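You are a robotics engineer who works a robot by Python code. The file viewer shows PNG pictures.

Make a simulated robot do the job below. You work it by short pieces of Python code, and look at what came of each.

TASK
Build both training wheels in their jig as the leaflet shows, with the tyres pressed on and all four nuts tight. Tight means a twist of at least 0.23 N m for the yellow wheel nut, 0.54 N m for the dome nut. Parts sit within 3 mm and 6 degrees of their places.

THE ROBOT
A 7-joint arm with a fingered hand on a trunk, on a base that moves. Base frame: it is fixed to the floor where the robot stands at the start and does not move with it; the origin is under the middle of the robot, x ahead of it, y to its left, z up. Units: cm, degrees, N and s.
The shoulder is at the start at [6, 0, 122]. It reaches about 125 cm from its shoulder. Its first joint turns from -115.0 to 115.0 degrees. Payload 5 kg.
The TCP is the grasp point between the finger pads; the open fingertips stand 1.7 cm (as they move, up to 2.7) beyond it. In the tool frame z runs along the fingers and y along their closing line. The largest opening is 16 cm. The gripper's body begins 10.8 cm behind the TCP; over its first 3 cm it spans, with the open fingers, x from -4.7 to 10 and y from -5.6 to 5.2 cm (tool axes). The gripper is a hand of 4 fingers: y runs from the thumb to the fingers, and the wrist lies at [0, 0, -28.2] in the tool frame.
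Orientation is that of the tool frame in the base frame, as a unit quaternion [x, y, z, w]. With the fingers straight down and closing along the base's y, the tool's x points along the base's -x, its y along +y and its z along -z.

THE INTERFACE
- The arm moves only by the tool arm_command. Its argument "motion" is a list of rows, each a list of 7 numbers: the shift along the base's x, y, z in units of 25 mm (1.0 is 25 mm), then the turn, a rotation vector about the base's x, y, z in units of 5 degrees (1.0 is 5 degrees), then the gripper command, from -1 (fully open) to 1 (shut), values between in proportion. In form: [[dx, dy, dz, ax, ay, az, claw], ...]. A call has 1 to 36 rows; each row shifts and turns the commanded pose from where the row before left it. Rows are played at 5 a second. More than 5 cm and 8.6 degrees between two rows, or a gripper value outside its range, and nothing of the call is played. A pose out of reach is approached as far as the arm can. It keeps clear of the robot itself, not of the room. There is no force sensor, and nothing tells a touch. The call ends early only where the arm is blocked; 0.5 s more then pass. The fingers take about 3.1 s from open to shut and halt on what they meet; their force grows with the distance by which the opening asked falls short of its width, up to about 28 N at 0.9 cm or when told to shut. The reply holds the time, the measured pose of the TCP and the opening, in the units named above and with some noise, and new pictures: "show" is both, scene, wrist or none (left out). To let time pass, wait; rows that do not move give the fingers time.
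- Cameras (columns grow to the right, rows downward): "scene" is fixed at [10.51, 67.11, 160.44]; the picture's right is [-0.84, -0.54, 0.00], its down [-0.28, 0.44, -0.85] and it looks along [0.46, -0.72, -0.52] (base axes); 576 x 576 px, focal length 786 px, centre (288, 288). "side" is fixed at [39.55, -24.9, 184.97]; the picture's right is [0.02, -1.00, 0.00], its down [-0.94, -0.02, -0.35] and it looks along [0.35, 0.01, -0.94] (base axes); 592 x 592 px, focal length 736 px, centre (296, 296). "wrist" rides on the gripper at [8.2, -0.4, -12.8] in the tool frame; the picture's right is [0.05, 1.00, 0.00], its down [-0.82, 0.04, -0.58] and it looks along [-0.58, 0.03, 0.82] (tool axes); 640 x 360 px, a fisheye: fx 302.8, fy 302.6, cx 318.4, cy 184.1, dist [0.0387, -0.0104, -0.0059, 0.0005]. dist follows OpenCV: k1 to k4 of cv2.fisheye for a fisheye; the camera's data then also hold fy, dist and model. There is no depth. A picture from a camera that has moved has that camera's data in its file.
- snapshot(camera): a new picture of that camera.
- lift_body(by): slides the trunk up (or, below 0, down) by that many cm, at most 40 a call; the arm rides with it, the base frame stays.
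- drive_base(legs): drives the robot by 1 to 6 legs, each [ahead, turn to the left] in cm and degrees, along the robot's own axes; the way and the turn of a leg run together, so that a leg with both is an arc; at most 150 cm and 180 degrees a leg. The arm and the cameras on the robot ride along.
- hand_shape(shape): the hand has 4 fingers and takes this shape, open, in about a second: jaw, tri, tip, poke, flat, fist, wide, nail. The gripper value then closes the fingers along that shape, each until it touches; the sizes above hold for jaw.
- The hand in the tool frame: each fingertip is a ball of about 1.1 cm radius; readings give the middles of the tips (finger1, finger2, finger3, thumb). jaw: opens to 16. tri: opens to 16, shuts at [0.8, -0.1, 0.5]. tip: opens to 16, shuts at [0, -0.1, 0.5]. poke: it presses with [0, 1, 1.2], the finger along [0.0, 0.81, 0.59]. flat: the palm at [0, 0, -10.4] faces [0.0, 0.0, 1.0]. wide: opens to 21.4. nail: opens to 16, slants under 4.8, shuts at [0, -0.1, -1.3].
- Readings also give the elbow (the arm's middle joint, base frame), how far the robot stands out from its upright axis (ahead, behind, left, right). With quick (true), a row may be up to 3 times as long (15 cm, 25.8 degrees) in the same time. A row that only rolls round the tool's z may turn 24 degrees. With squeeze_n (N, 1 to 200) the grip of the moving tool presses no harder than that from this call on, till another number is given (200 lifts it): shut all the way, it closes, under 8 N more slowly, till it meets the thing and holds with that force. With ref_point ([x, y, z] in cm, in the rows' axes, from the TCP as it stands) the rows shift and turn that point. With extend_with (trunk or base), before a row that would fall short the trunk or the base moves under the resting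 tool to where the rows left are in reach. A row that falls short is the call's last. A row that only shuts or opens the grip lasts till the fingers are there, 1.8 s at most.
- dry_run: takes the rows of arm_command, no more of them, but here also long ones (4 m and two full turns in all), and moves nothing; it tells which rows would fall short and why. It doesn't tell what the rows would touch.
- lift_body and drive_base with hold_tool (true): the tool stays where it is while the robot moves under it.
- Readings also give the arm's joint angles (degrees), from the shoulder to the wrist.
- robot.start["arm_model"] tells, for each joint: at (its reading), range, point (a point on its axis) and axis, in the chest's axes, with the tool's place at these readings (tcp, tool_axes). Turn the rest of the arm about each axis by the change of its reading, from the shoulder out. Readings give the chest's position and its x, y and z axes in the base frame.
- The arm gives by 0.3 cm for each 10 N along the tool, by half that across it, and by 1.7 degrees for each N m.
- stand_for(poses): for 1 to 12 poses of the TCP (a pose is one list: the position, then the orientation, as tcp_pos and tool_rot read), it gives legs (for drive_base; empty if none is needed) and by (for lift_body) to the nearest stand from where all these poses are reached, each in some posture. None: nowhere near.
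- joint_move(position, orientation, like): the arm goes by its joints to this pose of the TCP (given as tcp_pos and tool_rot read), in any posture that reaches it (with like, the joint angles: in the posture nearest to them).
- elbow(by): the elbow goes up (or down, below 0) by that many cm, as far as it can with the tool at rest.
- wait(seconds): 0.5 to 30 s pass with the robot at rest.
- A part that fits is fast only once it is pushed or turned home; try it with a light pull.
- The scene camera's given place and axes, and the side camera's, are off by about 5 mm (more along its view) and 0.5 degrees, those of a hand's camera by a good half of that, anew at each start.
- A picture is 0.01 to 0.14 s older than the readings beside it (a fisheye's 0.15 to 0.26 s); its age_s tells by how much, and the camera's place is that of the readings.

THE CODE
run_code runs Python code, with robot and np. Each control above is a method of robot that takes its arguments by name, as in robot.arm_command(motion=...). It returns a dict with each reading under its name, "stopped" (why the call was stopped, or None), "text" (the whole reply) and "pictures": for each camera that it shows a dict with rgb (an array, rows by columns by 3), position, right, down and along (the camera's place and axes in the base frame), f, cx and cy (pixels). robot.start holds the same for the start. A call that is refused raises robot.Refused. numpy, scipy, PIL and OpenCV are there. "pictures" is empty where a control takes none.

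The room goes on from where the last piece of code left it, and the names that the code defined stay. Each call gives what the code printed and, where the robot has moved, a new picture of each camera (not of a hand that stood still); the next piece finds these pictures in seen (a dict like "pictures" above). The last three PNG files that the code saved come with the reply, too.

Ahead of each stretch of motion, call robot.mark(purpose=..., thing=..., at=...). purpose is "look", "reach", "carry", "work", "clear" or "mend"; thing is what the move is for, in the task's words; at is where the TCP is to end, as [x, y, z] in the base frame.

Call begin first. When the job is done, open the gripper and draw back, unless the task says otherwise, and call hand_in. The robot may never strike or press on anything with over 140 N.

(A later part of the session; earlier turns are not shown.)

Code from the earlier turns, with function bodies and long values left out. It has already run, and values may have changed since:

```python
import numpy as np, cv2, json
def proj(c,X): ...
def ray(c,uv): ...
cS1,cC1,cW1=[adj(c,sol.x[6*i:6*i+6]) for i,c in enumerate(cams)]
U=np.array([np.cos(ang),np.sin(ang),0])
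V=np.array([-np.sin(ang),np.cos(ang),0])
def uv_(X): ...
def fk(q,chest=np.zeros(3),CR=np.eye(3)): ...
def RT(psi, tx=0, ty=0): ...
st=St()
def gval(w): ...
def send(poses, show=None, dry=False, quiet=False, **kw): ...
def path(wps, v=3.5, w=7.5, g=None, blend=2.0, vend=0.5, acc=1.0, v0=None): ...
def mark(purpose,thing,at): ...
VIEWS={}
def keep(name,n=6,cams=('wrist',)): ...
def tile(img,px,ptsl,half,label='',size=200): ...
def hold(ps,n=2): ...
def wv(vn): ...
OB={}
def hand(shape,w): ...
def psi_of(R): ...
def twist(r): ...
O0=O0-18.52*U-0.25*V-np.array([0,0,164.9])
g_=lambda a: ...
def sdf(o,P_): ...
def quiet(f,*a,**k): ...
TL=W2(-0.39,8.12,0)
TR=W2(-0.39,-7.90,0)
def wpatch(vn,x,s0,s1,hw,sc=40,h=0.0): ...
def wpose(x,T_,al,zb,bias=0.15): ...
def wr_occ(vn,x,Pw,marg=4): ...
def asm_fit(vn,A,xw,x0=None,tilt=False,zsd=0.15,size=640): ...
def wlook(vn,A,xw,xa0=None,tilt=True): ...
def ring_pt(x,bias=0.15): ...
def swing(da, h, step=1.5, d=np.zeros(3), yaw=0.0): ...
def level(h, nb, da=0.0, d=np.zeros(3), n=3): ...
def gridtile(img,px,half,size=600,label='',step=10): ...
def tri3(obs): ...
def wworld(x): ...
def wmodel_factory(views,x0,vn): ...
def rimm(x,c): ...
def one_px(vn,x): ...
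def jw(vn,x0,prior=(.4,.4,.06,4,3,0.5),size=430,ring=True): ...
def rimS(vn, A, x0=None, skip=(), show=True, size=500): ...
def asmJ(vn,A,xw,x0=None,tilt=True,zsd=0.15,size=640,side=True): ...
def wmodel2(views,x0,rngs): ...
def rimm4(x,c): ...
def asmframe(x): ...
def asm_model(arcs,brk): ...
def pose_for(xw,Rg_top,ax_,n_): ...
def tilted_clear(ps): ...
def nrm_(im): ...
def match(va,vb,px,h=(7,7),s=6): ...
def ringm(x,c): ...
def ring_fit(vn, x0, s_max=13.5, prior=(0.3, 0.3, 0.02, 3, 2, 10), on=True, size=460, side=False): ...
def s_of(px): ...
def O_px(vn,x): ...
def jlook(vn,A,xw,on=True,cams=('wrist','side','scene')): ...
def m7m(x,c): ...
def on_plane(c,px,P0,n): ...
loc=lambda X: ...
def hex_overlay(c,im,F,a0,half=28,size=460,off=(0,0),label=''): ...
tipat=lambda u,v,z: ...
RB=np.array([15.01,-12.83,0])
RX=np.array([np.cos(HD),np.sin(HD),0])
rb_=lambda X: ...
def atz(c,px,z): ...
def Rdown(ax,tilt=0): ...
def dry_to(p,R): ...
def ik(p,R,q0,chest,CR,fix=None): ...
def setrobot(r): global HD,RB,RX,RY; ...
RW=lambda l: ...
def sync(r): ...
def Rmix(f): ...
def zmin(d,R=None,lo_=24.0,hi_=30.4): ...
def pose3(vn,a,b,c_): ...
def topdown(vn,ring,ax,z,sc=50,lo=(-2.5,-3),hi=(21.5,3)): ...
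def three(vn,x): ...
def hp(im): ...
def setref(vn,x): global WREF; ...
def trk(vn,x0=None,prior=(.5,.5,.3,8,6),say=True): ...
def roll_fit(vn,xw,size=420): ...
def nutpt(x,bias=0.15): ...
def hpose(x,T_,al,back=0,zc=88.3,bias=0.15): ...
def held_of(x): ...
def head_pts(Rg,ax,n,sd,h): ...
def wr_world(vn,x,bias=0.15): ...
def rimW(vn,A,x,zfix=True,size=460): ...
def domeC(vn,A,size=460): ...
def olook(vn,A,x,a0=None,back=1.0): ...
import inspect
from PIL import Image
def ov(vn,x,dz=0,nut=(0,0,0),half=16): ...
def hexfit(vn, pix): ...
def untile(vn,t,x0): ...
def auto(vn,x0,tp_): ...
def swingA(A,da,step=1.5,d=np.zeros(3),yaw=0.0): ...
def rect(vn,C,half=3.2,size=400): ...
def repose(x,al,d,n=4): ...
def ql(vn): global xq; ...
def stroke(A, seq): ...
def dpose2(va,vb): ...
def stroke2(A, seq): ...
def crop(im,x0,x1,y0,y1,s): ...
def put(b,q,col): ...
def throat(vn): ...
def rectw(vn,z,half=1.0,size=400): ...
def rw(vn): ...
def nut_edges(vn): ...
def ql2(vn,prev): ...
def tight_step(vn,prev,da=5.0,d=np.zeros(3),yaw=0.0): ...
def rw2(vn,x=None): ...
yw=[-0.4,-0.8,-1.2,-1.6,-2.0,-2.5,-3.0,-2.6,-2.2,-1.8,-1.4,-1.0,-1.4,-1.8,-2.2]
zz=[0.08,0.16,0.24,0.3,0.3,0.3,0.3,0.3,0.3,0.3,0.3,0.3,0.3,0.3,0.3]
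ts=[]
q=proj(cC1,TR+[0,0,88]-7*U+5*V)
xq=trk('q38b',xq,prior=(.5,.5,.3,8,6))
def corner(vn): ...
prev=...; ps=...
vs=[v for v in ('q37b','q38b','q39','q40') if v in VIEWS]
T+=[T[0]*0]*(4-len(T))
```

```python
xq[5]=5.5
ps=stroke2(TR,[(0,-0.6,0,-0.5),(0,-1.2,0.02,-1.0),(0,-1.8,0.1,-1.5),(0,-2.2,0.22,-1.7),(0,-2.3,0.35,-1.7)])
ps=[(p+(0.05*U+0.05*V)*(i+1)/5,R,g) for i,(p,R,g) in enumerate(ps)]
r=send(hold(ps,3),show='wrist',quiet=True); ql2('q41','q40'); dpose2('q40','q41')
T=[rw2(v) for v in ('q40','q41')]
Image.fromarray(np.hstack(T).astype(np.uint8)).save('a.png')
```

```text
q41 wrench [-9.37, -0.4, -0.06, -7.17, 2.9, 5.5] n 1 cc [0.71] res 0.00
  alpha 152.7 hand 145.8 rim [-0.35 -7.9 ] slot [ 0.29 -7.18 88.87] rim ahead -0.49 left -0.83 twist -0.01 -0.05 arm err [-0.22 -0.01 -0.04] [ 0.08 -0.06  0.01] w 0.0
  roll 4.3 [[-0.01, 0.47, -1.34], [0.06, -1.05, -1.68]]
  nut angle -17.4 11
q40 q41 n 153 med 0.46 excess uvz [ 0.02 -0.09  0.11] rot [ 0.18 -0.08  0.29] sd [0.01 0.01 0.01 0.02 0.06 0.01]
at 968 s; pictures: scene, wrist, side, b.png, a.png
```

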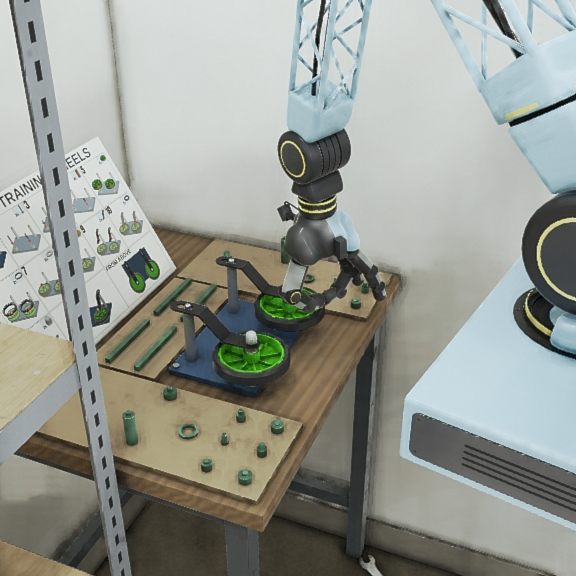

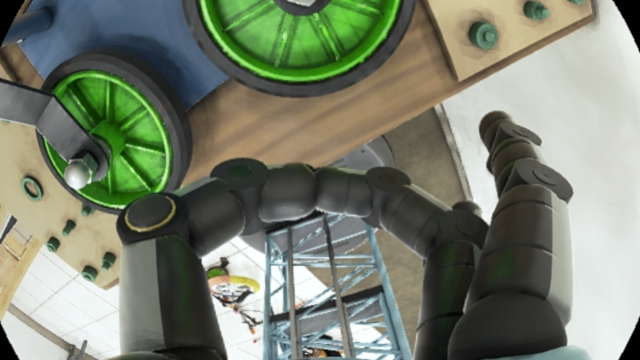

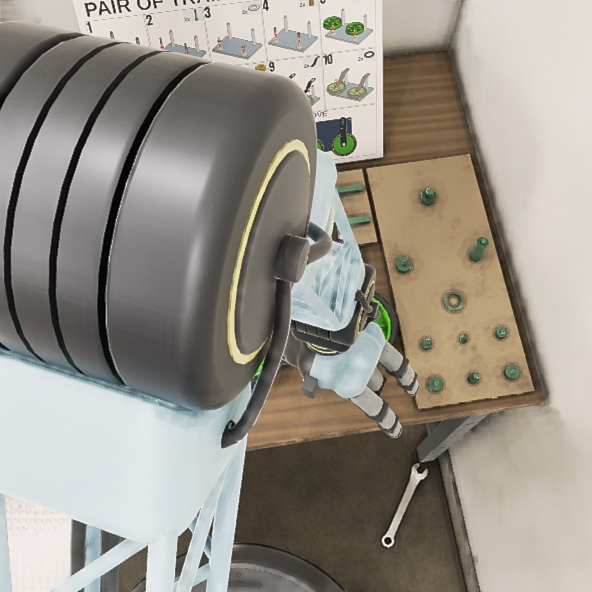

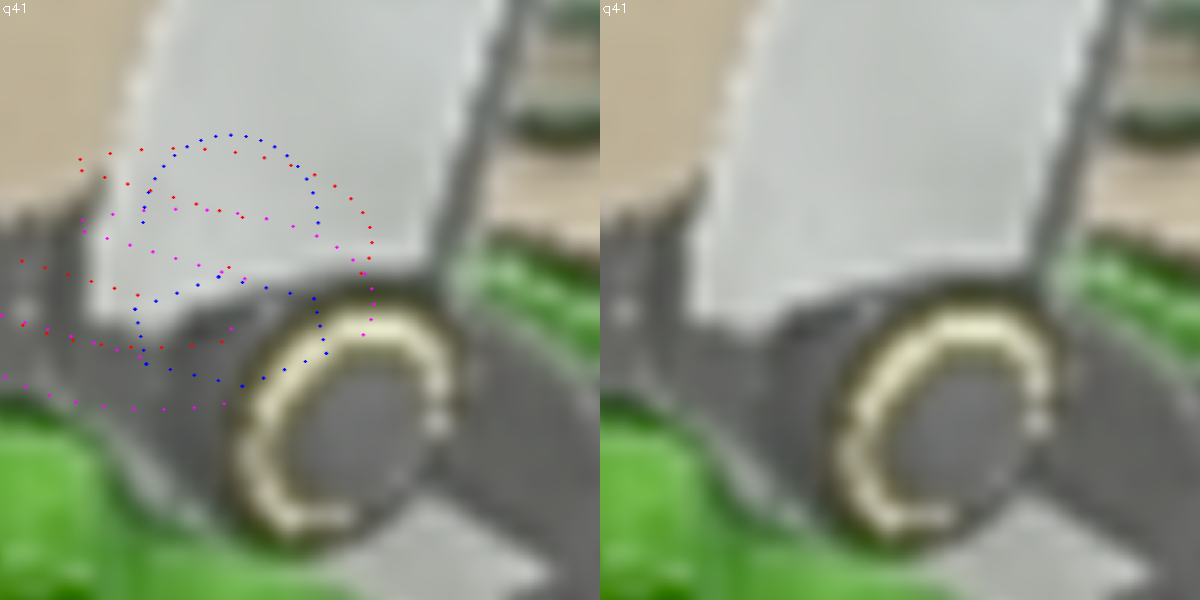

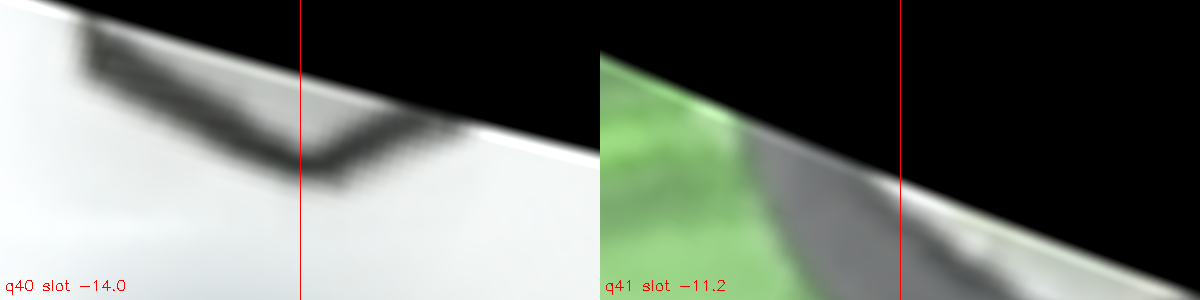

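```python
keep('r0',16,('wrist','scene','side'))
S_=VIEWS['r0']['side']['rgb']; C_=VIEWS['r0']['scene']['rgb']
Image.fromarray(np.hstack([gridtile(g_(S_),np.array([410,500.]),90,600,'side',20),gridtile(g_(C_),np.array([370,520.]),56,600,'scene',20)]).astype(np.uint8)).save('a.png')
def hit(c,px,z):
    d=ray(c,np.array(px,float)); return c['pos']+d*(z-c['pos'][2])/d[2]
for nm,px in (('ring',(388,541)),('open',(419,472))):
    P=hit(cS1,px,0.6); print(nm,np.round(P,1),np.round(uv_(P),1),proj(cC1,P))
print(st.last['text'])
print({k:(v if len(str(v))<150 else '...') for k,v in OB.items()})
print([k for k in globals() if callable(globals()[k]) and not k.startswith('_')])
```

```text
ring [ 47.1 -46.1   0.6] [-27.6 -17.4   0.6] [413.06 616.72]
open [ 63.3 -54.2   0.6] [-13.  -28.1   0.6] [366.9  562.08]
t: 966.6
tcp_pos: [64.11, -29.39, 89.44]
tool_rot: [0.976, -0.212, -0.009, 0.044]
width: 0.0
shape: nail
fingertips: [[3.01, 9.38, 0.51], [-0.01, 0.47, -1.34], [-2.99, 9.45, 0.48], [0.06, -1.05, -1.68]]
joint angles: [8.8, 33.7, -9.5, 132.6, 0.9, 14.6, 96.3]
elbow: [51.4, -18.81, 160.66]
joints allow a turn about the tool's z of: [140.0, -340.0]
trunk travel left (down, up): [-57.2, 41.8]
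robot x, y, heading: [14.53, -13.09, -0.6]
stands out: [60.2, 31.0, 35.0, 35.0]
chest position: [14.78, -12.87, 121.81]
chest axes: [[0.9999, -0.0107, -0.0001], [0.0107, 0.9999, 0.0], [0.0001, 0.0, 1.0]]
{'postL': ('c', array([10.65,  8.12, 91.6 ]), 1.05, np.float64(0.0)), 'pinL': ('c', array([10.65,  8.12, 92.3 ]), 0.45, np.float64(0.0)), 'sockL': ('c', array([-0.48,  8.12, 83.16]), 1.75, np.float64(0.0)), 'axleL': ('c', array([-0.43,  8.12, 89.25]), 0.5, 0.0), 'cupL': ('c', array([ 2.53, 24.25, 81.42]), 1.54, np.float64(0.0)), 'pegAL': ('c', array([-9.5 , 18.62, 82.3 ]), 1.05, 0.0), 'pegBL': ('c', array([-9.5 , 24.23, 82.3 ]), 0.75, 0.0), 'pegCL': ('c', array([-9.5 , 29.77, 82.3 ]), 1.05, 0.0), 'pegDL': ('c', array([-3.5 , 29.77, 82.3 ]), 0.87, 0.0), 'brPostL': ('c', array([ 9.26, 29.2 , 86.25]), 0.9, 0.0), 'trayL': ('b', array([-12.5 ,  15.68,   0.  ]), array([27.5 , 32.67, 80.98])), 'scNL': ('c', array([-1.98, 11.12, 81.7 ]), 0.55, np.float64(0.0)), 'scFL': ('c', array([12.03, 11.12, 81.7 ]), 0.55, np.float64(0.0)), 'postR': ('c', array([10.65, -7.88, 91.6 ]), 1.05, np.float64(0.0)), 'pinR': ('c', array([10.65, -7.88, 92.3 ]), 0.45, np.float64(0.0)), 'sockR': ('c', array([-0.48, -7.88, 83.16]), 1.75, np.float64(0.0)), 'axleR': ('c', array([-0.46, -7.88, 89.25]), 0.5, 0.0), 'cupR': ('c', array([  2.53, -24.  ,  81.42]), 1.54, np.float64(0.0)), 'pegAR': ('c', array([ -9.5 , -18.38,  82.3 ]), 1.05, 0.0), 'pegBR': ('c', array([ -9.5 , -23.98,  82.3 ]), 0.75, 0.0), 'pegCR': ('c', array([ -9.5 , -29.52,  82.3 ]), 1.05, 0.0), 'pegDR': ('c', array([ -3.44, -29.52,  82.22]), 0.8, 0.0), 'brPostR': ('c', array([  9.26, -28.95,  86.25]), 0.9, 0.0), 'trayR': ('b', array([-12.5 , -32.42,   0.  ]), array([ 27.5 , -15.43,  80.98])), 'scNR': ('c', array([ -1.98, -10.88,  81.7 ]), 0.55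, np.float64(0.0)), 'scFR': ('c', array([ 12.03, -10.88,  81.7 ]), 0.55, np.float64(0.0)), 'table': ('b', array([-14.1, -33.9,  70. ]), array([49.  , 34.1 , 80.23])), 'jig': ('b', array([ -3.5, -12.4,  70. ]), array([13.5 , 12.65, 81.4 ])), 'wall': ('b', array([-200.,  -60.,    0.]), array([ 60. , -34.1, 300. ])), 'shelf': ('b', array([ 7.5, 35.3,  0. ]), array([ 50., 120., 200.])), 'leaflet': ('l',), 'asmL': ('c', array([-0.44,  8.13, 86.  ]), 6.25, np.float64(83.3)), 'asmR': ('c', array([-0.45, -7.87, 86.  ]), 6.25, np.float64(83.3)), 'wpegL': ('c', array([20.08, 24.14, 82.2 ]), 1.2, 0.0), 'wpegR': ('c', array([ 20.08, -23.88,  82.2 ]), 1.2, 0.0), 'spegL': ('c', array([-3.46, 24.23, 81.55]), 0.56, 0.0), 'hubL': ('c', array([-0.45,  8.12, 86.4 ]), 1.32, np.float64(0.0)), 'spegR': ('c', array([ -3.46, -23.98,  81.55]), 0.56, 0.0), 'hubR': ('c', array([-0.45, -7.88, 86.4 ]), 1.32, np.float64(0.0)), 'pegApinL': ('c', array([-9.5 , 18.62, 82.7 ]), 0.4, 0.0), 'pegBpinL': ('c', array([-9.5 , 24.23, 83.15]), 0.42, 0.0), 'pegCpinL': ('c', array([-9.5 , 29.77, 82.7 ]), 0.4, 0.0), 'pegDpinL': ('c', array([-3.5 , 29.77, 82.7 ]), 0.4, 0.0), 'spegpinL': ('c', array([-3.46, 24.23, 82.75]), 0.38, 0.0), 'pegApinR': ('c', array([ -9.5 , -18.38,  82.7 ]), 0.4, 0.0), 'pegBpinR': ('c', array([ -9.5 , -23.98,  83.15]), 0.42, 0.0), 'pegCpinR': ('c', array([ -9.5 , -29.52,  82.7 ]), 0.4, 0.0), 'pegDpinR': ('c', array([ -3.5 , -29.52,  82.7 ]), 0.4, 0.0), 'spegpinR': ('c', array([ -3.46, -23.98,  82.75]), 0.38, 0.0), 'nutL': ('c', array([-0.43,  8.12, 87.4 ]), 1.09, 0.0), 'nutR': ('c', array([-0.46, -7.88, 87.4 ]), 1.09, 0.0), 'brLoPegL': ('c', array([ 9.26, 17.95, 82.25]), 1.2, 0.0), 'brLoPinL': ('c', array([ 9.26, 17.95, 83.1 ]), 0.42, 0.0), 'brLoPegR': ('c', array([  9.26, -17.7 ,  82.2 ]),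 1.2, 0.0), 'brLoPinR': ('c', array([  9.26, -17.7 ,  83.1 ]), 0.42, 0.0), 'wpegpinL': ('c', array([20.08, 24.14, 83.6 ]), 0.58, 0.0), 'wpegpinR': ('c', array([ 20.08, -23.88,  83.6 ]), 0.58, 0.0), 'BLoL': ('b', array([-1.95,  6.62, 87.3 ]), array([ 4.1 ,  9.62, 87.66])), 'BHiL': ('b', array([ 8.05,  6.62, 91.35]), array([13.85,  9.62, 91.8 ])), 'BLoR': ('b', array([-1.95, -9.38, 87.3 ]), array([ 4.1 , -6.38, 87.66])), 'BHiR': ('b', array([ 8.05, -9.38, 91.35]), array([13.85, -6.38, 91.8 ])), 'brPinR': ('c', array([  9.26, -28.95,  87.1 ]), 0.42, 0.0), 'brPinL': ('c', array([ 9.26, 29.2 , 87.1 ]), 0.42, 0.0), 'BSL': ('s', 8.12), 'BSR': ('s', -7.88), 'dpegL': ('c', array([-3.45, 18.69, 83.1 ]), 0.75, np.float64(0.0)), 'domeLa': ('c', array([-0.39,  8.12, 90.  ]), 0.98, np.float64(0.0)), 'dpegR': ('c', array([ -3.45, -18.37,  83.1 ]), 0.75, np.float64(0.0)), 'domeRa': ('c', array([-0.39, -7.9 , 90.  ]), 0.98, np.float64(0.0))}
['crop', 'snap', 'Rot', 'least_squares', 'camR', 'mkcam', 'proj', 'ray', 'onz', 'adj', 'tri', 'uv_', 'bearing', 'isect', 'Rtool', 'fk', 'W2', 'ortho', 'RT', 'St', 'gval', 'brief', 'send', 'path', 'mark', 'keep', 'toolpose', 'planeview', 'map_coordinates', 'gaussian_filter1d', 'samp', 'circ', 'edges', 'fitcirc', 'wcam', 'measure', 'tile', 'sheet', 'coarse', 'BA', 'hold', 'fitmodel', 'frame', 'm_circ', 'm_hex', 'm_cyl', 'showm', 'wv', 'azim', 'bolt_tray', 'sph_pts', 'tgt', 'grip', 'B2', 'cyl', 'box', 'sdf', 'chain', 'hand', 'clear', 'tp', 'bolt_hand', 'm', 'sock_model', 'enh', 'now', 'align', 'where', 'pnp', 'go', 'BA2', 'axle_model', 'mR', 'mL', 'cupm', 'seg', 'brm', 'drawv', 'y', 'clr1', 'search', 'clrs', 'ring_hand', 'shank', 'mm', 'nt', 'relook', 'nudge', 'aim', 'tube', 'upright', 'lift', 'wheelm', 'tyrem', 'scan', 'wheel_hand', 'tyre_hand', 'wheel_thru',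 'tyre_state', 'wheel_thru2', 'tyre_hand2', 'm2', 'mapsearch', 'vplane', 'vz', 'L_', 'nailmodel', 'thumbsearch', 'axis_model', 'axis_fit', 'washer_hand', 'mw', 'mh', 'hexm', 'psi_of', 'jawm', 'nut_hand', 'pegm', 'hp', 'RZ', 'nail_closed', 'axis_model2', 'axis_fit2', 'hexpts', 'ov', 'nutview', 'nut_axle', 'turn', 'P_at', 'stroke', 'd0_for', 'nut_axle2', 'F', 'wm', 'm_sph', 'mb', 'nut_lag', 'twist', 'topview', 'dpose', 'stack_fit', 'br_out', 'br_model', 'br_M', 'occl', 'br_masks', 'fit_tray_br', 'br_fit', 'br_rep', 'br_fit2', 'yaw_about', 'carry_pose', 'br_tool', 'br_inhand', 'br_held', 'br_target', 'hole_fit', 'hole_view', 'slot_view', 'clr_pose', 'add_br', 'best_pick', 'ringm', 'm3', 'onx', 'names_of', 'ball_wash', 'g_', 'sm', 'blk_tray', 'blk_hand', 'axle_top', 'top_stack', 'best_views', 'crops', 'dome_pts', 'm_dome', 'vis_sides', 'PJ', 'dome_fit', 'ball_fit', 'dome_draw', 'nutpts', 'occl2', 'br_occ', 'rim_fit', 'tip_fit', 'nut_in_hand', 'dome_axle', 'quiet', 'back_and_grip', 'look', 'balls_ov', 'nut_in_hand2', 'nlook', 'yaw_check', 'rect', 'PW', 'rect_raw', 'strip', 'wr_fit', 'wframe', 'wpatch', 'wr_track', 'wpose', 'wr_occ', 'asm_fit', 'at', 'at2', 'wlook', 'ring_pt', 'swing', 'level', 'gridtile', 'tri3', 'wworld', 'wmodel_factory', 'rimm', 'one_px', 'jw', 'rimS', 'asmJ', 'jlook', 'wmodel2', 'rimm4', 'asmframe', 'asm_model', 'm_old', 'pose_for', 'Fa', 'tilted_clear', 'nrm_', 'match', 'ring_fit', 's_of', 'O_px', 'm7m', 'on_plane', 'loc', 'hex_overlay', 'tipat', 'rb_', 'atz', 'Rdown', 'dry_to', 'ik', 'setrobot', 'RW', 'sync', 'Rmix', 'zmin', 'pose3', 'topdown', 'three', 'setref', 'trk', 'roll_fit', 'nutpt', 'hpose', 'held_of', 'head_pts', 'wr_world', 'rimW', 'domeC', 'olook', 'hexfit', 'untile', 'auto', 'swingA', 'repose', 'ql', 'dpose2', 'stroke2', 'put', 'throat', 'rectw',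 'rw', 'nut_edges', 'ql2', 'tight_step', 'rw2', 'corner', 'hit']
at 968 s; pictures: a.png
```

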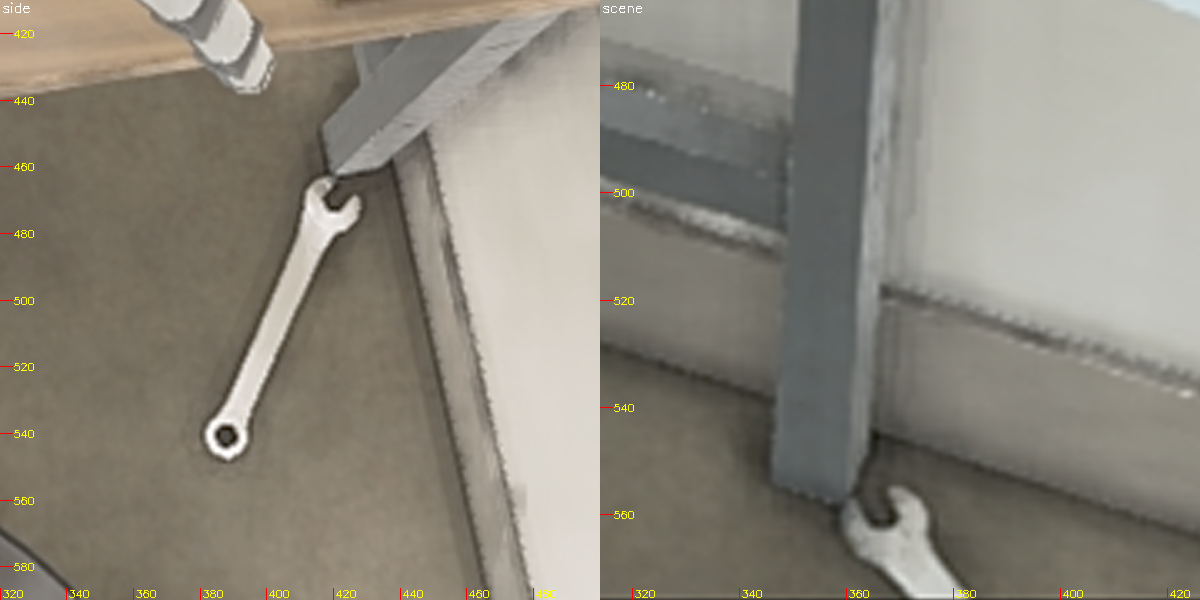

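```python
def un(px,c0,half,x0=0): return np.array(c0)-half+(np.array(px,float)-[x0,0]+0.5)/(600/(2*half))
for nm,t in (('legA',(322,128)),('legB',(329,175)),('legC',(386,166)),('skirt1',(395,170)),('skirt2',(484,598)),('ring',(226,436)),('tipL',(330,179)),('tipR',(358,198))):
    P=hit(cS1,un(t,(410,500),90),1.05 if nm=='ring' else (0.6 if 'tip' in nm else 0)); print('side',nm,np.round(uv_(P),1))
for nm,t in (('legA',(773,487)),('legB',(843,502)),('legC',(868,455)),('skirt1',(878,437)),('skirt2',(1198,535)),('tipL',(850,500)),('tipR',(897,487))):
    P=hit(cC1,un(t,(370,520),56,600),0.6 if 'tip' in nm else 0); print('scene',nm,np.round(uv_(P),1))
setrobot(st.last); print(uv_(RB))
# base outline in the side picture
for px in ((200,549),(235,543),(280,547),(320,566),(343,590)):
    for z in (30,):
        P=hit(cS1,px,z); print(px,np.round(uv_(P),1),round(np.linalg.norm((P-RB)[:2]),1))
im=g_(VIEWS['r0']['scene']['rgb']); Image.fromarray(cv2.resize(im[260:576,140:576],None,fx=2.6,fy=2.6,interpolation=cv2.INTER_CUBIC)).save('a.png')
```

```text
side legA [ -7.3 -28.8   0. ]
side legB [-10.8 -28.6   0. ]
side legC [-10.8 -32.9   0. ]
side skirt1 [-11.2 -33.5   0. ]
side skirt2 [-40.9 -33.2   0. ]
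side ring [-27.6 -17.4   1.1]
side tipL [-11.1 -28.5   0.6]
side tipR [-12.8 -30.3   0.6]
scene legA [ -7.5 -28.7   0. ]
scene legB [-10.8 -29.1   0. ]
scene legC [-11.  -32.1   0. ]
scene skirt1 [-11.1 -33.3   0. ]
scene skirt2 [-26.6 -33.6   0. ]
scene tipL [-11.2 -28.8   0.6]
scene tipR [-13.  -30.4   0.6]
[-54.18  20.65   0.  ]
(200, 549) [-24.   23.3  30. ] 30.3
(235, 543) [-23.9  16.3  30. ] 30.6
(280, 547) [-26.    7.6  30. ] 31.0
(320, 566) [-30.7   0.3  30. ] 31.0
(343, 590) [-35.8  -3.4  30. ] 30.3
at 968 s; pictures: a.png
```

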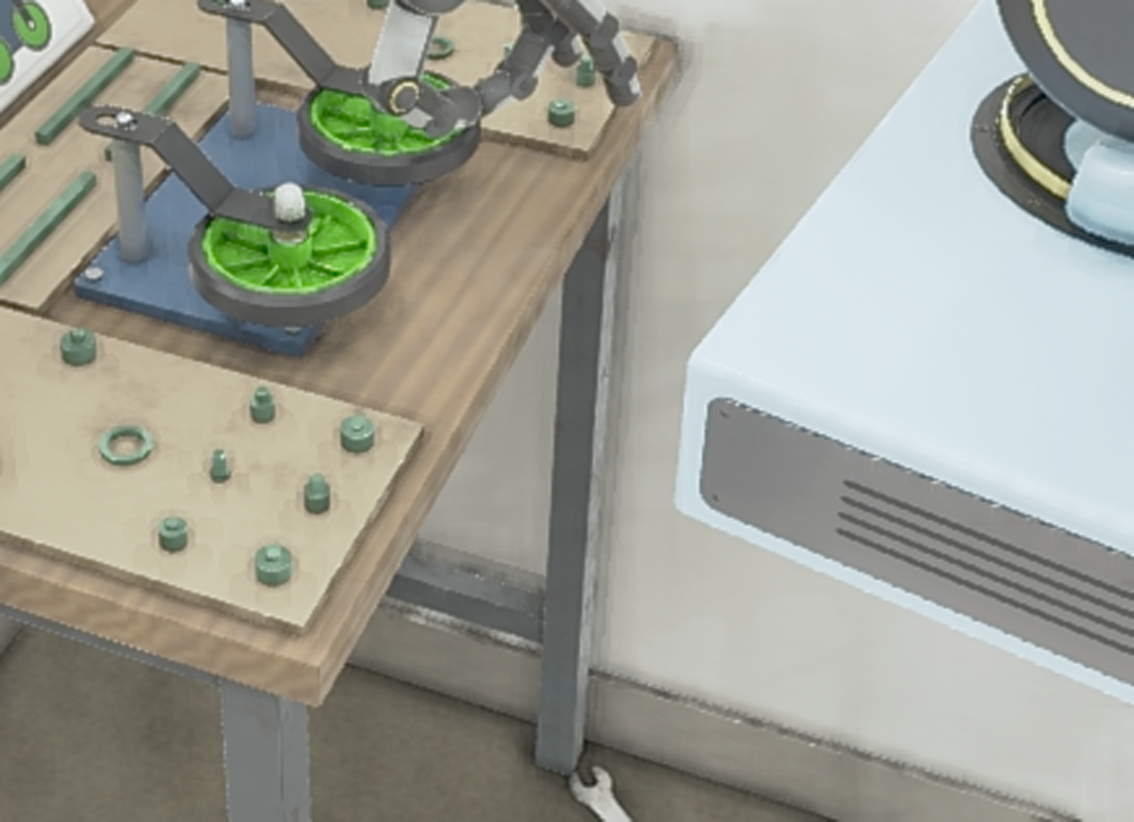

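```python
def W3(u,v,z): return O0*[1,1,0]+u*U+v*V+np.array([0,0,z])
ringF=W3(-27.6,-17.4,0); headF=W3(-13.1,-28.25,0); axF=(headF-ringF)/np.linalg.norm(headF-ringF); print(np.linalg.norm(headF-ringF),np.degrees(np.arctan2(axF@V,axF@U)))
comF=ringF+9.75*axF; print(uv_(comF),comF)
RF=Rdown(-axF); print('psi',psi_of(RF))
pF=comF+[0,0,0.2]
print(robot.stand_for(poses=[list(map(float,pF))+list(map(float,RF.as_quat())),list(map(float,pF+[0,0,8]))+list(map(float,RF.as_quat()))]))
print(dry_to(pF,RF))
OBF=dict(top=('b',np.array([-14.1,-33.9,76.5]),np.array([49,34.1,80.23])),apron=('b',np.array([-11.2,-33,70.]),np.array([49,33,77.])),legR=('b',np.array([-11.0,-32.9,0]),np.array([-7.,-28.6,77])),legL=('b',np.array([-11.0,28.8,0]),np.array([-7.,33.1,77])),railR=('b',np.array([-8,-32.9,12.]),np.array([49,-28.6,22])),wall=OB['wall'],skirt=('b',np.array([-200,-60,0.]),np.array([60,-33.1,9.])),stuff=('b',np.array([-12.5,-33,80.]),np.array([30,33,93.])))
def arm_sph(q,chest,CR):
    P,A,pts=fk(q,chest,CR); S=[]
    for a,b,r0,r1,nm in ((pts[1],pts[3],10,8,'upper'),(pts[3],pts[5],8,5.5,'fore')):
        for f in np.linspace(0,1,12): S.append((nm,np.r_[a+(b-a)*f,r0+(r1-r0)*f]))
    S.append(('elbow',np.r_[pts[3],10.5])); S.append(('wristj',np.r_[pts[5],7.0]))
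    return [s[0] for s in S],np.array([s[1] for s in S])
def clr_all(p,R,q,chest,CR,w=4.0,held=None,obs=None):
    nm,S=hand('nail',w)
    if held is not None: nm=nm+['held']*len(held); S=np.vstack([S,held])
    Sw=np.c_[p+R.apply(S[:,:3]),S[:,3]]
    if q is not None:
        n2,S2=arm_sph(q,chest,CR); nm=nm+n2; Sw=np.vstack([Sw,S2])
    P_=uv_(Sw[:,:3]); out=[]
    for n,o in (obs or OBF).items():
        d=sdf(o,P_)-Sw[:,3]; j=np.argmin(d); out.append((round(float(d[j]),1),n,nm[j]))
    k=np.array([n not in('upper',) for n in nm]); d=np.stack([np.linalg.norm((Sw[:,:3]-RB)[:,:2],axis=1)-31,Sw[:,2]-30],1); d=np.linalg.norm(np.maximum(d,0),axis=1)+np.minimum(d.max(1),0)-Sw[:,3]; j=np.argmin(np.where(k,d,99)); out.append((round(float(d[j]),1),'base',nm[j]))
    return sorted(out)[:4]
chest0=np.array(st.last['chest position']); CR0=np.array(st.last['chest axes']).T; q_now=np.array(st.last['joint angles'])
print(fk(q_now,chest0,CR0)[0],st.last['tcp_pos'])
for dz in (-30,-40,-50,-57):
    for j3 in (0,):
        q,e=ik(pF,RF,np.array([45,90,0,100,0,0,-50.]),chest0+[0,0,dz],CR0,fix=(2,j3)); pts=fk(q,chest0+[0,0,dz],CR0)[2]
        print(dz,np.round(q),round(e,2),'elbow',np.round(uv_(pts[3])),clr_all(pF,RF,q,chest0+[0,0,dz],CR0))
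```

```text
18.110011043618947 -36.806622376688715
[-19.79 -23.24   0.  ] [ 55.82 -50.56   0.  ]
psi -36.806622376688715
{'stopped': None, 'text': 'legs: []\nby: -40.0', 'legs': [], 'by': -40.0, 'pictures': {}}
would fall short: row 1 (row 1: the arm would meet the robot's body; short by 29.9 cm and 58.0 degrees; the last pose is in reach with the trunk moved by -35.0 cm; with extend_with the robot looks for a place from which the rows are in reach)
[ 63.98 -29.42  89.45] [64.11, -29.39, 89.44]
-30 [ 46. 105.   0.  75. -24.   0. -86.] 0.01 elbow [-22. -20.  74.] [(-2.1, 'top', 'elbow'), (0.5, 'apron', 'elbow'), (0.7, 'stuff', 'elbow'), (2.3, 'skirt', 'thumb')]
-40 [  46.   93.   -0.   90.   -0.   -3. -109.] 0.0 elbow [-21. -22.  75.] [(-3.5, 'top', 'elbow'), (-0.9, 'apron', 'elbow'), (-0.6, 'stuff', 'elbow'), (1.5, 'legR', 'elbow')]
-50 [  46.   82.   -0.  102.   -0.   -4. -110.] 0.0 elbow [-21. -22.  75.] [(-3.8, 'top', 'elbow'), (-1.1, 'apron', 'elbow'), (-0.8, 'stuff', 'elbow'), (1.1, 'legR', 'elbow')]
-57 [  46.   74.   -0.  109.   -1.   -3. -109.] 0.0 elbow [-21. -21.  75.] [(-3.3, 'top', 'elbow'), (-0.7, 'apron', 'elbow'), (-0.4, 'stuff', 'elbow'), (1.9, 'legR', 'elbow')]
at 968 s; pictures: scene, wrist, side
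```

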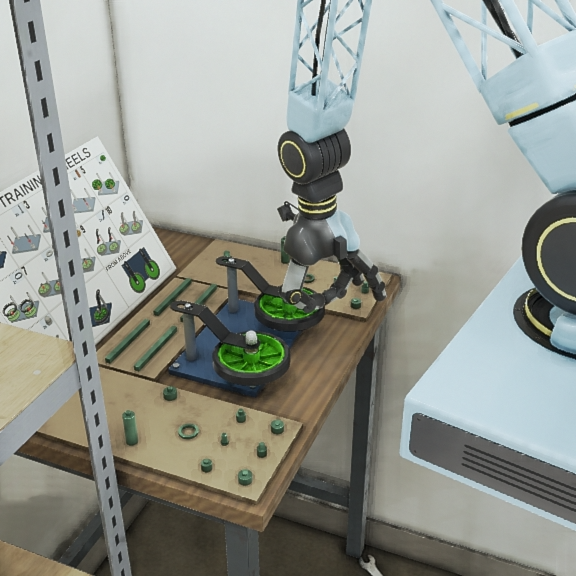

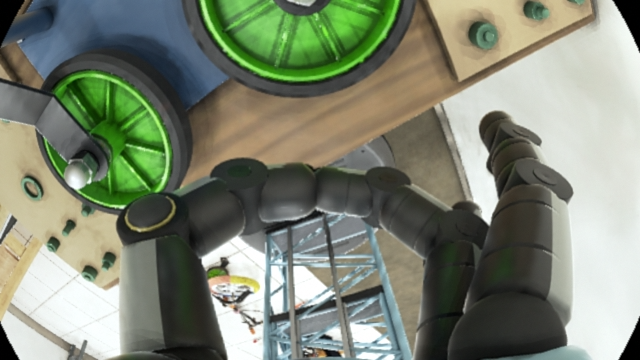

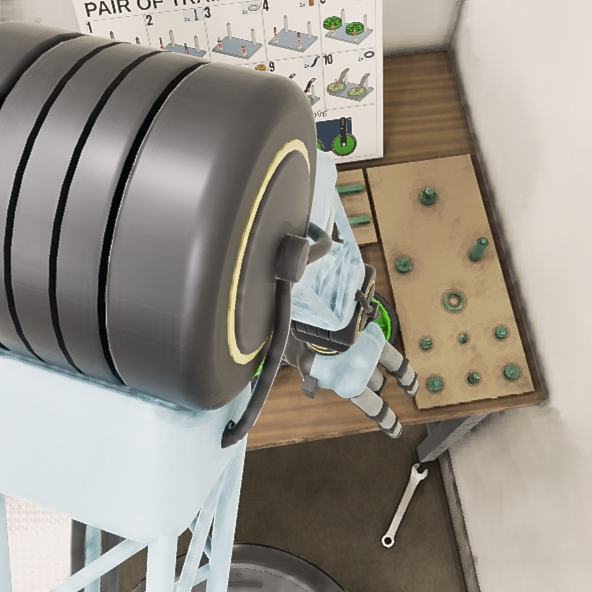

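```python
def floorview(vn,size=400):
    c,im=wv(vn); xs=np.linspace(40,-120,size); ys=np.linspace(70,-90,size); P_=np.stack([np.repeat(xs[:,None],size,1),np.repeat(ys[None],size,0),np.zeros((size,size))],-1)
    q=proj(c,P_.reshape(-1,3)).reshape(size,size,2).astype(np.float32); o=cv2.remap(g_(im),q[...,0],q[...,1],cv2.INTER_LINEAR)
    cv2.circle(o,(int((70+12.9)/160*size),int((40+10)/160*size)),int(35/160*size),(255,0,0),1); return cv2.putText(o,vn,(4,14),0,0.5,(255,0,0),1)
Image.fromarray(np.vstack([np.hstack([floorview(v) for v in vs]) for vs in (('q2b','q22','q30'),('o1','o7','o8'))]).astype(np.uint8)).save('a.png')
Image.fromarray(np.vstack([np.hstack([cv2.resize(wv(v)[1],(600,338)) for v in vs]) for vs in (('o7','o8'),('q22','q30'))]).astype(np.uint8)).save('b.png')
RB0=RB.copy()
for back in (12,16,20,25):
    for dz in (-40,-50):
        ch=chest0-back*RX+[0,0,dz]; RB=RB0-back*RX
        q,e=ik(pF,RF,np.array([35,90,0,70,0,10,-100.]),ch,CR0,fix=(2,0)); pts=fk(q,ch,CR0)[2]
        print(back,dz,np.round(q),round(e,2),'elbow',np.round(uv_(pts[3])),clr_all(pF,RF,q,ch,CR0))
RB=RB0
```

```text
12 -40 [  38.   95.    0.   77.    0.    8. -102.] 0.0 elbow [-27. -15.  73.] [(2.3, 'skirt', 'thumb'), (2.8, 'top', 'elbow'), (3.3, 'legR', 'wristj'), (3.3, 'wall', 'thumb')]
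12 -50 [  38.   83.    0.   89.    0.    7. -102.] 0.0 elbow [-27. -16.  74.] [(2.3, 'skirt', 'thumb'), (2.3, 'top', 'elbow'), (3.3, 'legR', 'wristj'), (3.3, 'wall', 'thumb')]
16 -40 [ 36.  96.  -0.  71.   0.  13. -99.] 0.0 elbow [-30. -13.  72.] [(2.3, 'skirt', 'thumb'), (3.3, 'legR', 'wristj'), (3.3, 'wall', 'thumb'), (5.6, 'top', 'elbow')]
16 -50 [ 36.  84.  -0.  84.   0.  12. -99.] 0.0 elbow [-29. -14.  73.] [(2.3, 'skirt', 'thumb'), (3.3, 'legR', 'wristj'), (3.3, 'wall', 'thumb'), (5.0, 'top', 'elbow')]
20 -40 [ 34.  97.  -0.  65.   0.  17. -97.] 0.0 elbow [-33. -11.  71.] [(2.3, 'skirt', 'thumb'), (3.3, 'legR', 'wristj'), (3.3, 'wall', 'thumb'), (7.4, 'railR', 'wristj')]
20 -50 [ 34.  85.  -0.  79.   0.  16. -97.] 0.0 elbow [-32. -12.  72.] [(2.3, 'skirt', 'thumb'), (3.3, 'legR', 'wristj'), (3.3, 'wall', 'thumb'), (7.4, 'railR', 'wristj')]
25 -40 [ 32. 100.  -0.  56.   0.  24. -95.] 0.0 elbow [-37.  -8.  69.] [(2.3, 'skirt', 'thumb'), (3.3, 'legR', 'wristj'), (3.3, 'wall', 'thumb'), (7.4, 'railR', 'wristj')]
25 -50 [ 32.  88.  -0.  71.   0.  22. -95.] 0.0 elbow [-35.  -9.  70.] [(2.3, 'skirt', 'thumb'), (3.3, 'legR', 'wristj'), (3.3, 'wall', 'thumb'), (7.4, 'railR', 'wristj')]
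at 968 s; pictures: a.png, b.png
```

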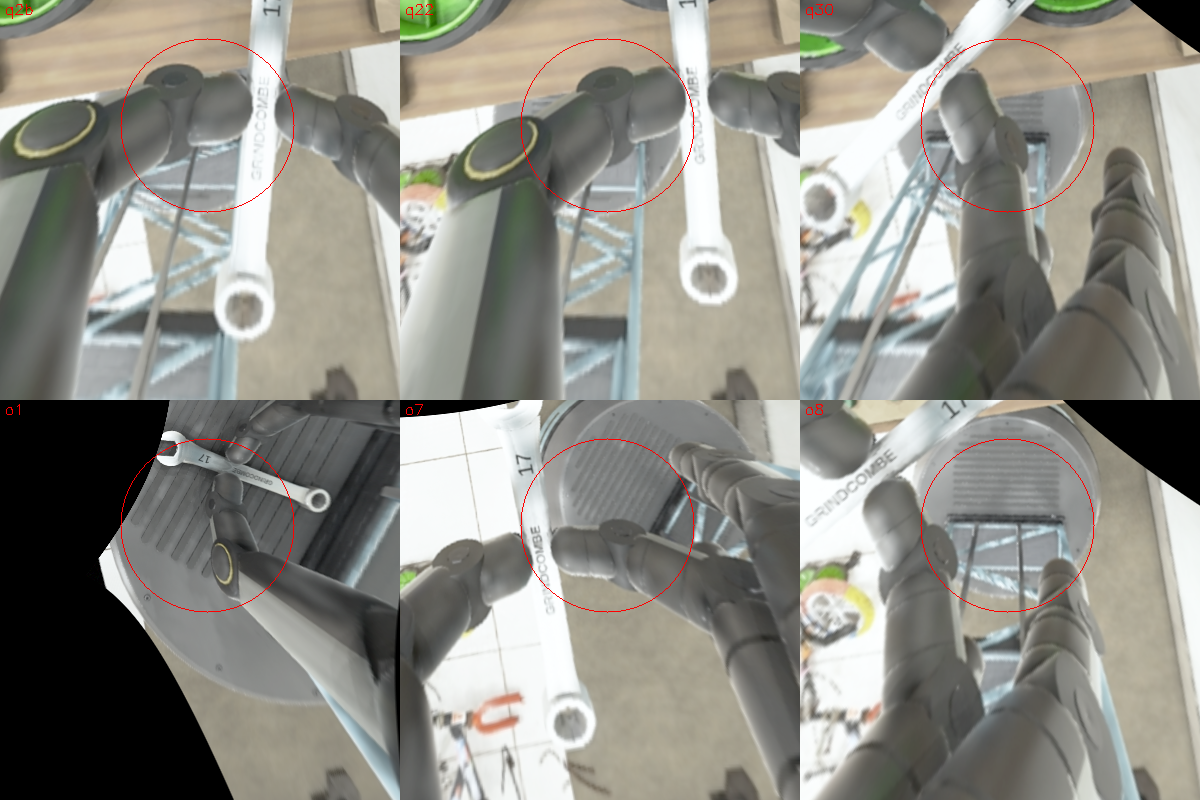

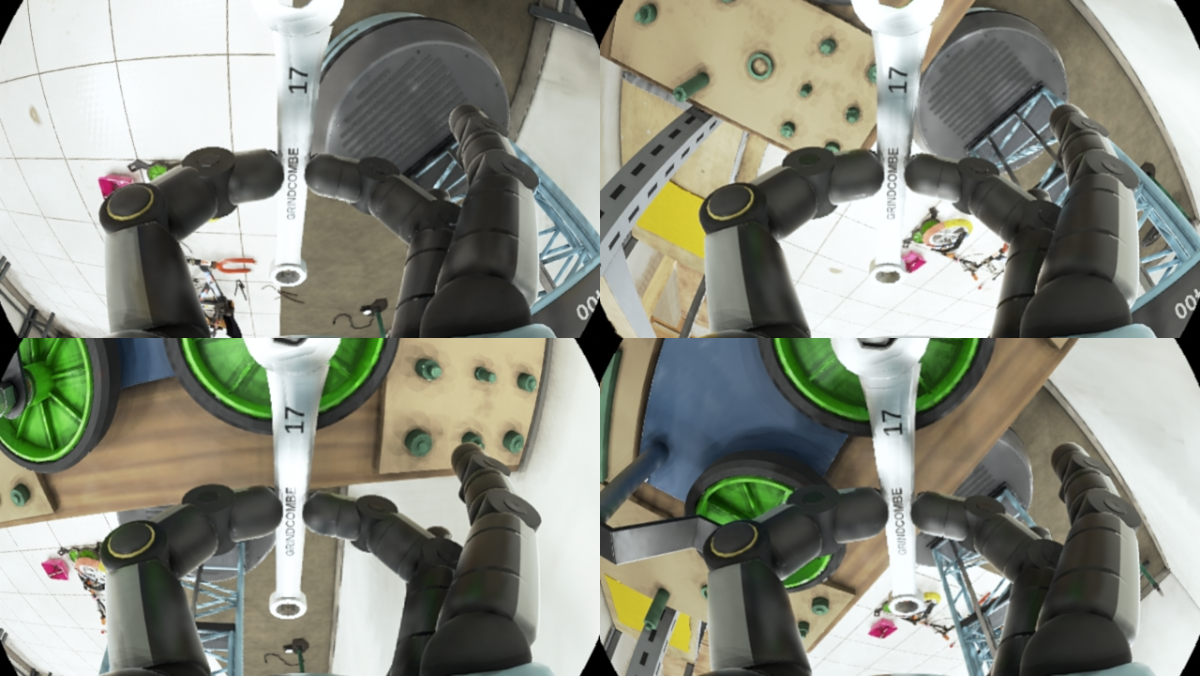

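```python
mark('mend','wrench on the floor',pF)
r=robot.drive_base(legs=[[-23,0]]); print(r['text']); sync(r)
keep('r1',8,('wrist','scene','side'))
print(np.round(uv_(st.p),1),np.round(uv_(RB),1))
```

```text
t: 969.4
tcp_pos: [41.31, -29.2, 89.31]
tool_rot: [0.976, -0.212, -0.008, 0.043]
width: 0.0
shape: nail
fingertips: [[3.01, 9.38, 0.51], [-0.01, 0.47, -1.34], [-2.99, 9.45, 0.48], [0.06, -1.05, -1.68]]
joint angles: [8.8, 33.7, -9.5, 132.7, 0.9, 14.6, 96.2]
elbow: [28.61, -18.5, 160.95]
trunk travel left (down, up): [-57.3, 41.7]
robot x, y, heading: [-8.07, -12.7, -0.7]
stands out: [60.3, 31.0, 35.0, 35.0]
chest position: [-7.73, -12.71, 121.75]
chest axes: [[0.9999, -0.0109, -0.0009], [0.0109, 0.9999, 0.0], [0.0009, 0.0, 1.0]]
[-30.5   0.3  89.3] [-76.4  24.8   0. ]
at 969 s; pictures: scene, wrist, side
```

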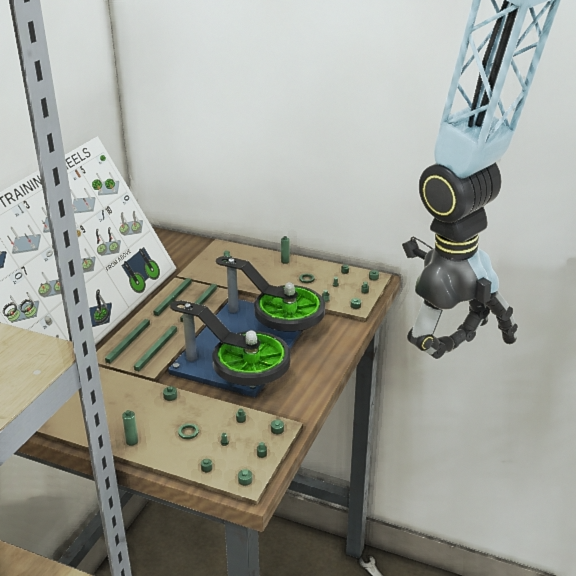

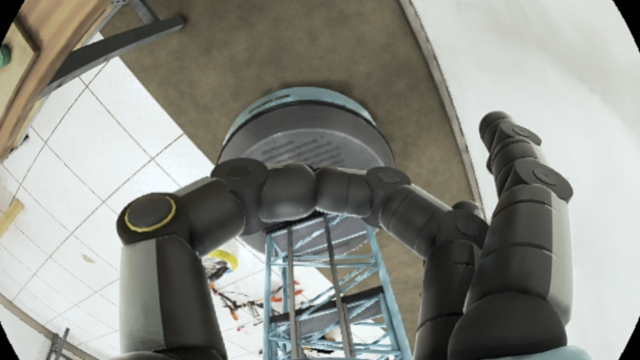

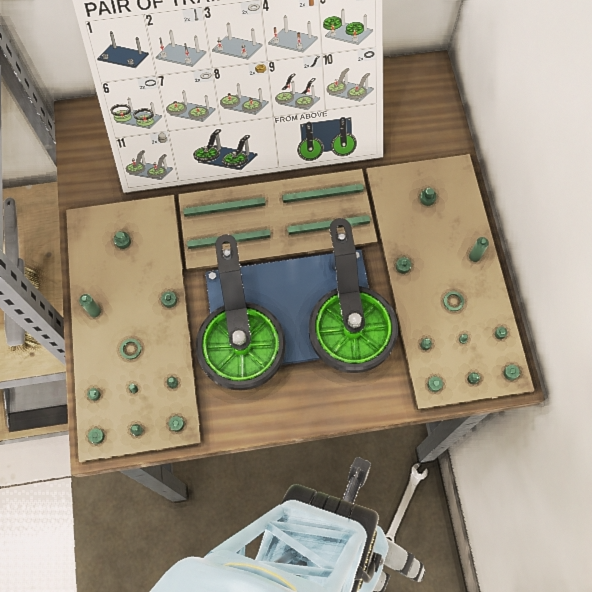

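```python
keep('r1b',24,('scene','side'))
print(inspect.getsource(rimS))
for vn in ('f4','n5','r1b'):
    for A in (TL,TR):
        try:
            o=quiet(rimS,vn,A); print(vn,np.round(uv_(o[0] if isinstance(o,tuple) else o),2))
        except Exception as e: print(vn,e)
q=proj(cS1,W3(4,0,88)); a=tile(g_(VIEWS['r1b']['side']['rgb']),q,[],110,'side',700)
q=proj(cC1,W3(3,0,87)); b=tile(g_(VIEWS['r1b']['scene']['rgb']),q,[],85,'scene',700)
Image.fromarray(np.hstack([a,b]).astype(np.uint8)).save('a.png')
r=robot.lift_body(by=-40); sync(r); print(r['text'])
```

```text
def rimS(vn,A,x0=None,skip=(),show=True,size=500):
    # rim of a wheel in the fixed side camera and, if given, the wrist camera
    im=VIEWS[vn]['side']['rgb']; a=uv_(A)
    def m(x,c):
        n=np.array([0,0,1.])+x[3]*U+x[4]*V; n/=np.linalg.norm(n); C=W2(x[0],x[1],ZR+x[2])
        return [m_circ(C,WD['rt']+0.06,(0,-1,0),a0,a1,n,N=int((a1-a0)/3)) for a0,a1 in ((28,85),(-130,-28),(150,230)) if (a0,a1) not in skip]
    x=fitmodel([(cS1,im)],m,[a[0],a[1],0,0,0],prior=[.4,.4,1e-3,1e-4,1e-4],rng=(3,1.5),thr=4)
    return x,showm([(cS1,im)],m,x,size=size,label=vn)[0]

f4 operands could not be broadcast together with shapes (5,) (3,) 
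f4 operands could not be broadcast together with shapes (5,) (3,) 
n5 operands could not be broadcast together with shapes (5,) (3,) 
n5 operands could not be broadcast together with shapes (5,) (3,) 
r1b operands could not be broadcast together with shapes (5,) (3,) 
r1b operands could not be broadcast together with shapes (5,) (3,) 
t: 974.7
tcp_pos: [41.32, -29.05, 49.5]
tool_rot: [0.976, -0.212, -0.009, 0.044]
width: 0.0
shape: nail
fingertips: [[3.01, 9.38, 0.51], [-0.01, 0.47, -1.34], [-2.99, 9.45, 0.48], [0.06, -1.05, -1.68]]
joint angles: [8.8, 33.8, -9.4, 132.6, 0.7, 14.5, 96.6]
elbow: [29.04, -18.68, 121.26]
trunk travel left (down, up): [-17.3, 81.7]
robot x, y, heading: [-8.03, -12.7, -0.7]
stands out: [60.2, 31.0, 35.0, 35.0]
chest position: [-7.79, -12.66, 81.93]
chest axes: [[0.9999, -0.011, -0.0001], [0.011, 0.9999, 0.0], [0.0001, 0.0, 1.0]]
at 975 s; pictures: scene, wrist, side, a.png
```

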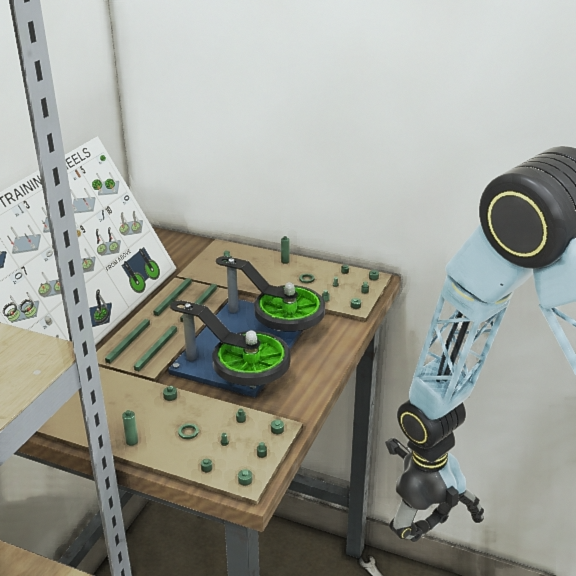

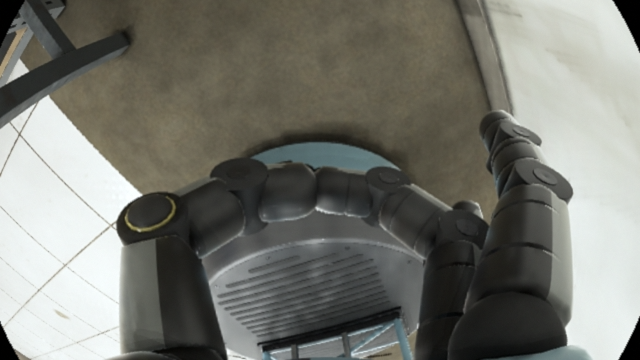

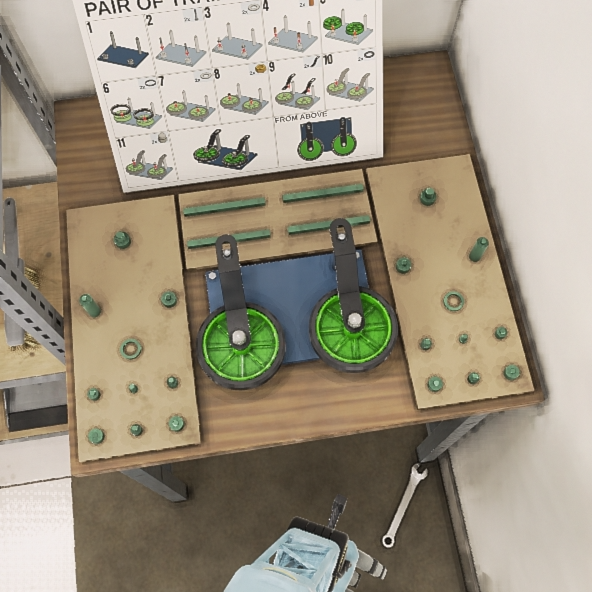

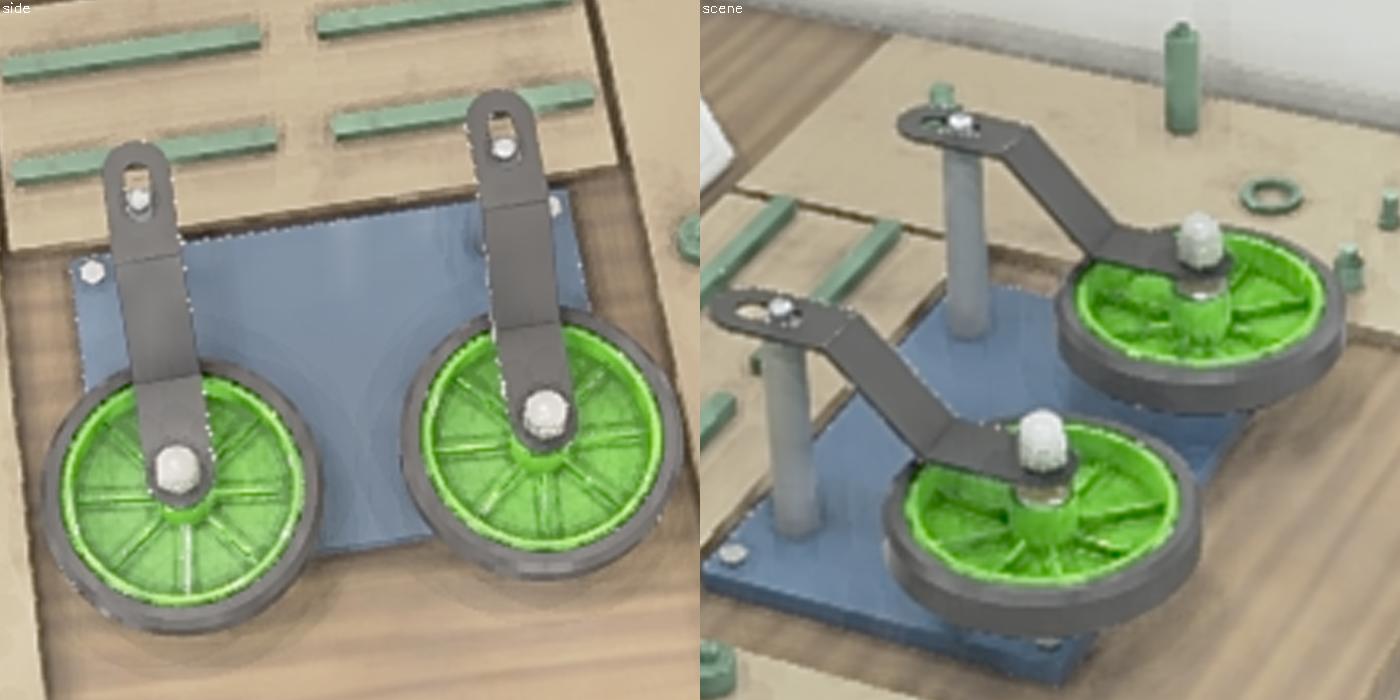

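```python
def chk(ps,w=4.0,held=None,every=1,say=True):
    ch=np.array(st.last['chest position']); CR=np.array(st.last['chest axes']).T; q=np.array(st.last['joint angles']); j3=q[2]; worst={}
    for i,(p,R,g) in enumerate(ps[::every]):
        q,e=ik(p,R,q,ch,CR,fix=(2,j3))
        for d,n,nm in clr_all(p,R,q,ch,CR,w,held):
            if d<worst.get((n,nm),(99,))[0]: worst[(n,nm)]=(d,i*every)
    o=sorted([(v,k) for k,v in worst.items()])[:7]
    if say: print(o,'q end',np.round(q),'err %.2f'%e)
    return o
psi0=psi_of(st.R); print(psi0)
RF=RT(-36.8)
wps=[(W3(-30.5,-6,35),RT(psi0+55)),(W3(-27,-15,20),RT(psi0+120)),(comF+[0,0,6.5],RF)]
ps=path(wps,v=3.6,w=8.0,g=gval(3.8),blend=4.0)
print(len(ps)); chk(ps); print(send(ps,dry=True))
```

```text
-214.2128647341255
26
[((3.3, 24), ('legR', 'wristj')), ((3.3, 24), ('skirt', 'thumb')), ((3.3, 25), ('wall', 'thumb')), ((4.8, 22), ('wall', 'wristj')), ((5.5, 20), ('top', 'elbow')), ((6.7, 17), ('stuff', 'elbow')), ((6.7, 20), ('wall', 'back'))] q end [  26.   91.   -9.   70.   28.   21. -116.] err 0.00
every row is in reach
fingertips at the last pose, as now bent (base frame): [[57.4, -41.0, 5.9], [56.0, -50.3, 7.8], [62.8, -43.6, 5.9], [55.3, -51.7, 8.0]]
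at 975 s; pictures: scene, wrist, side
```

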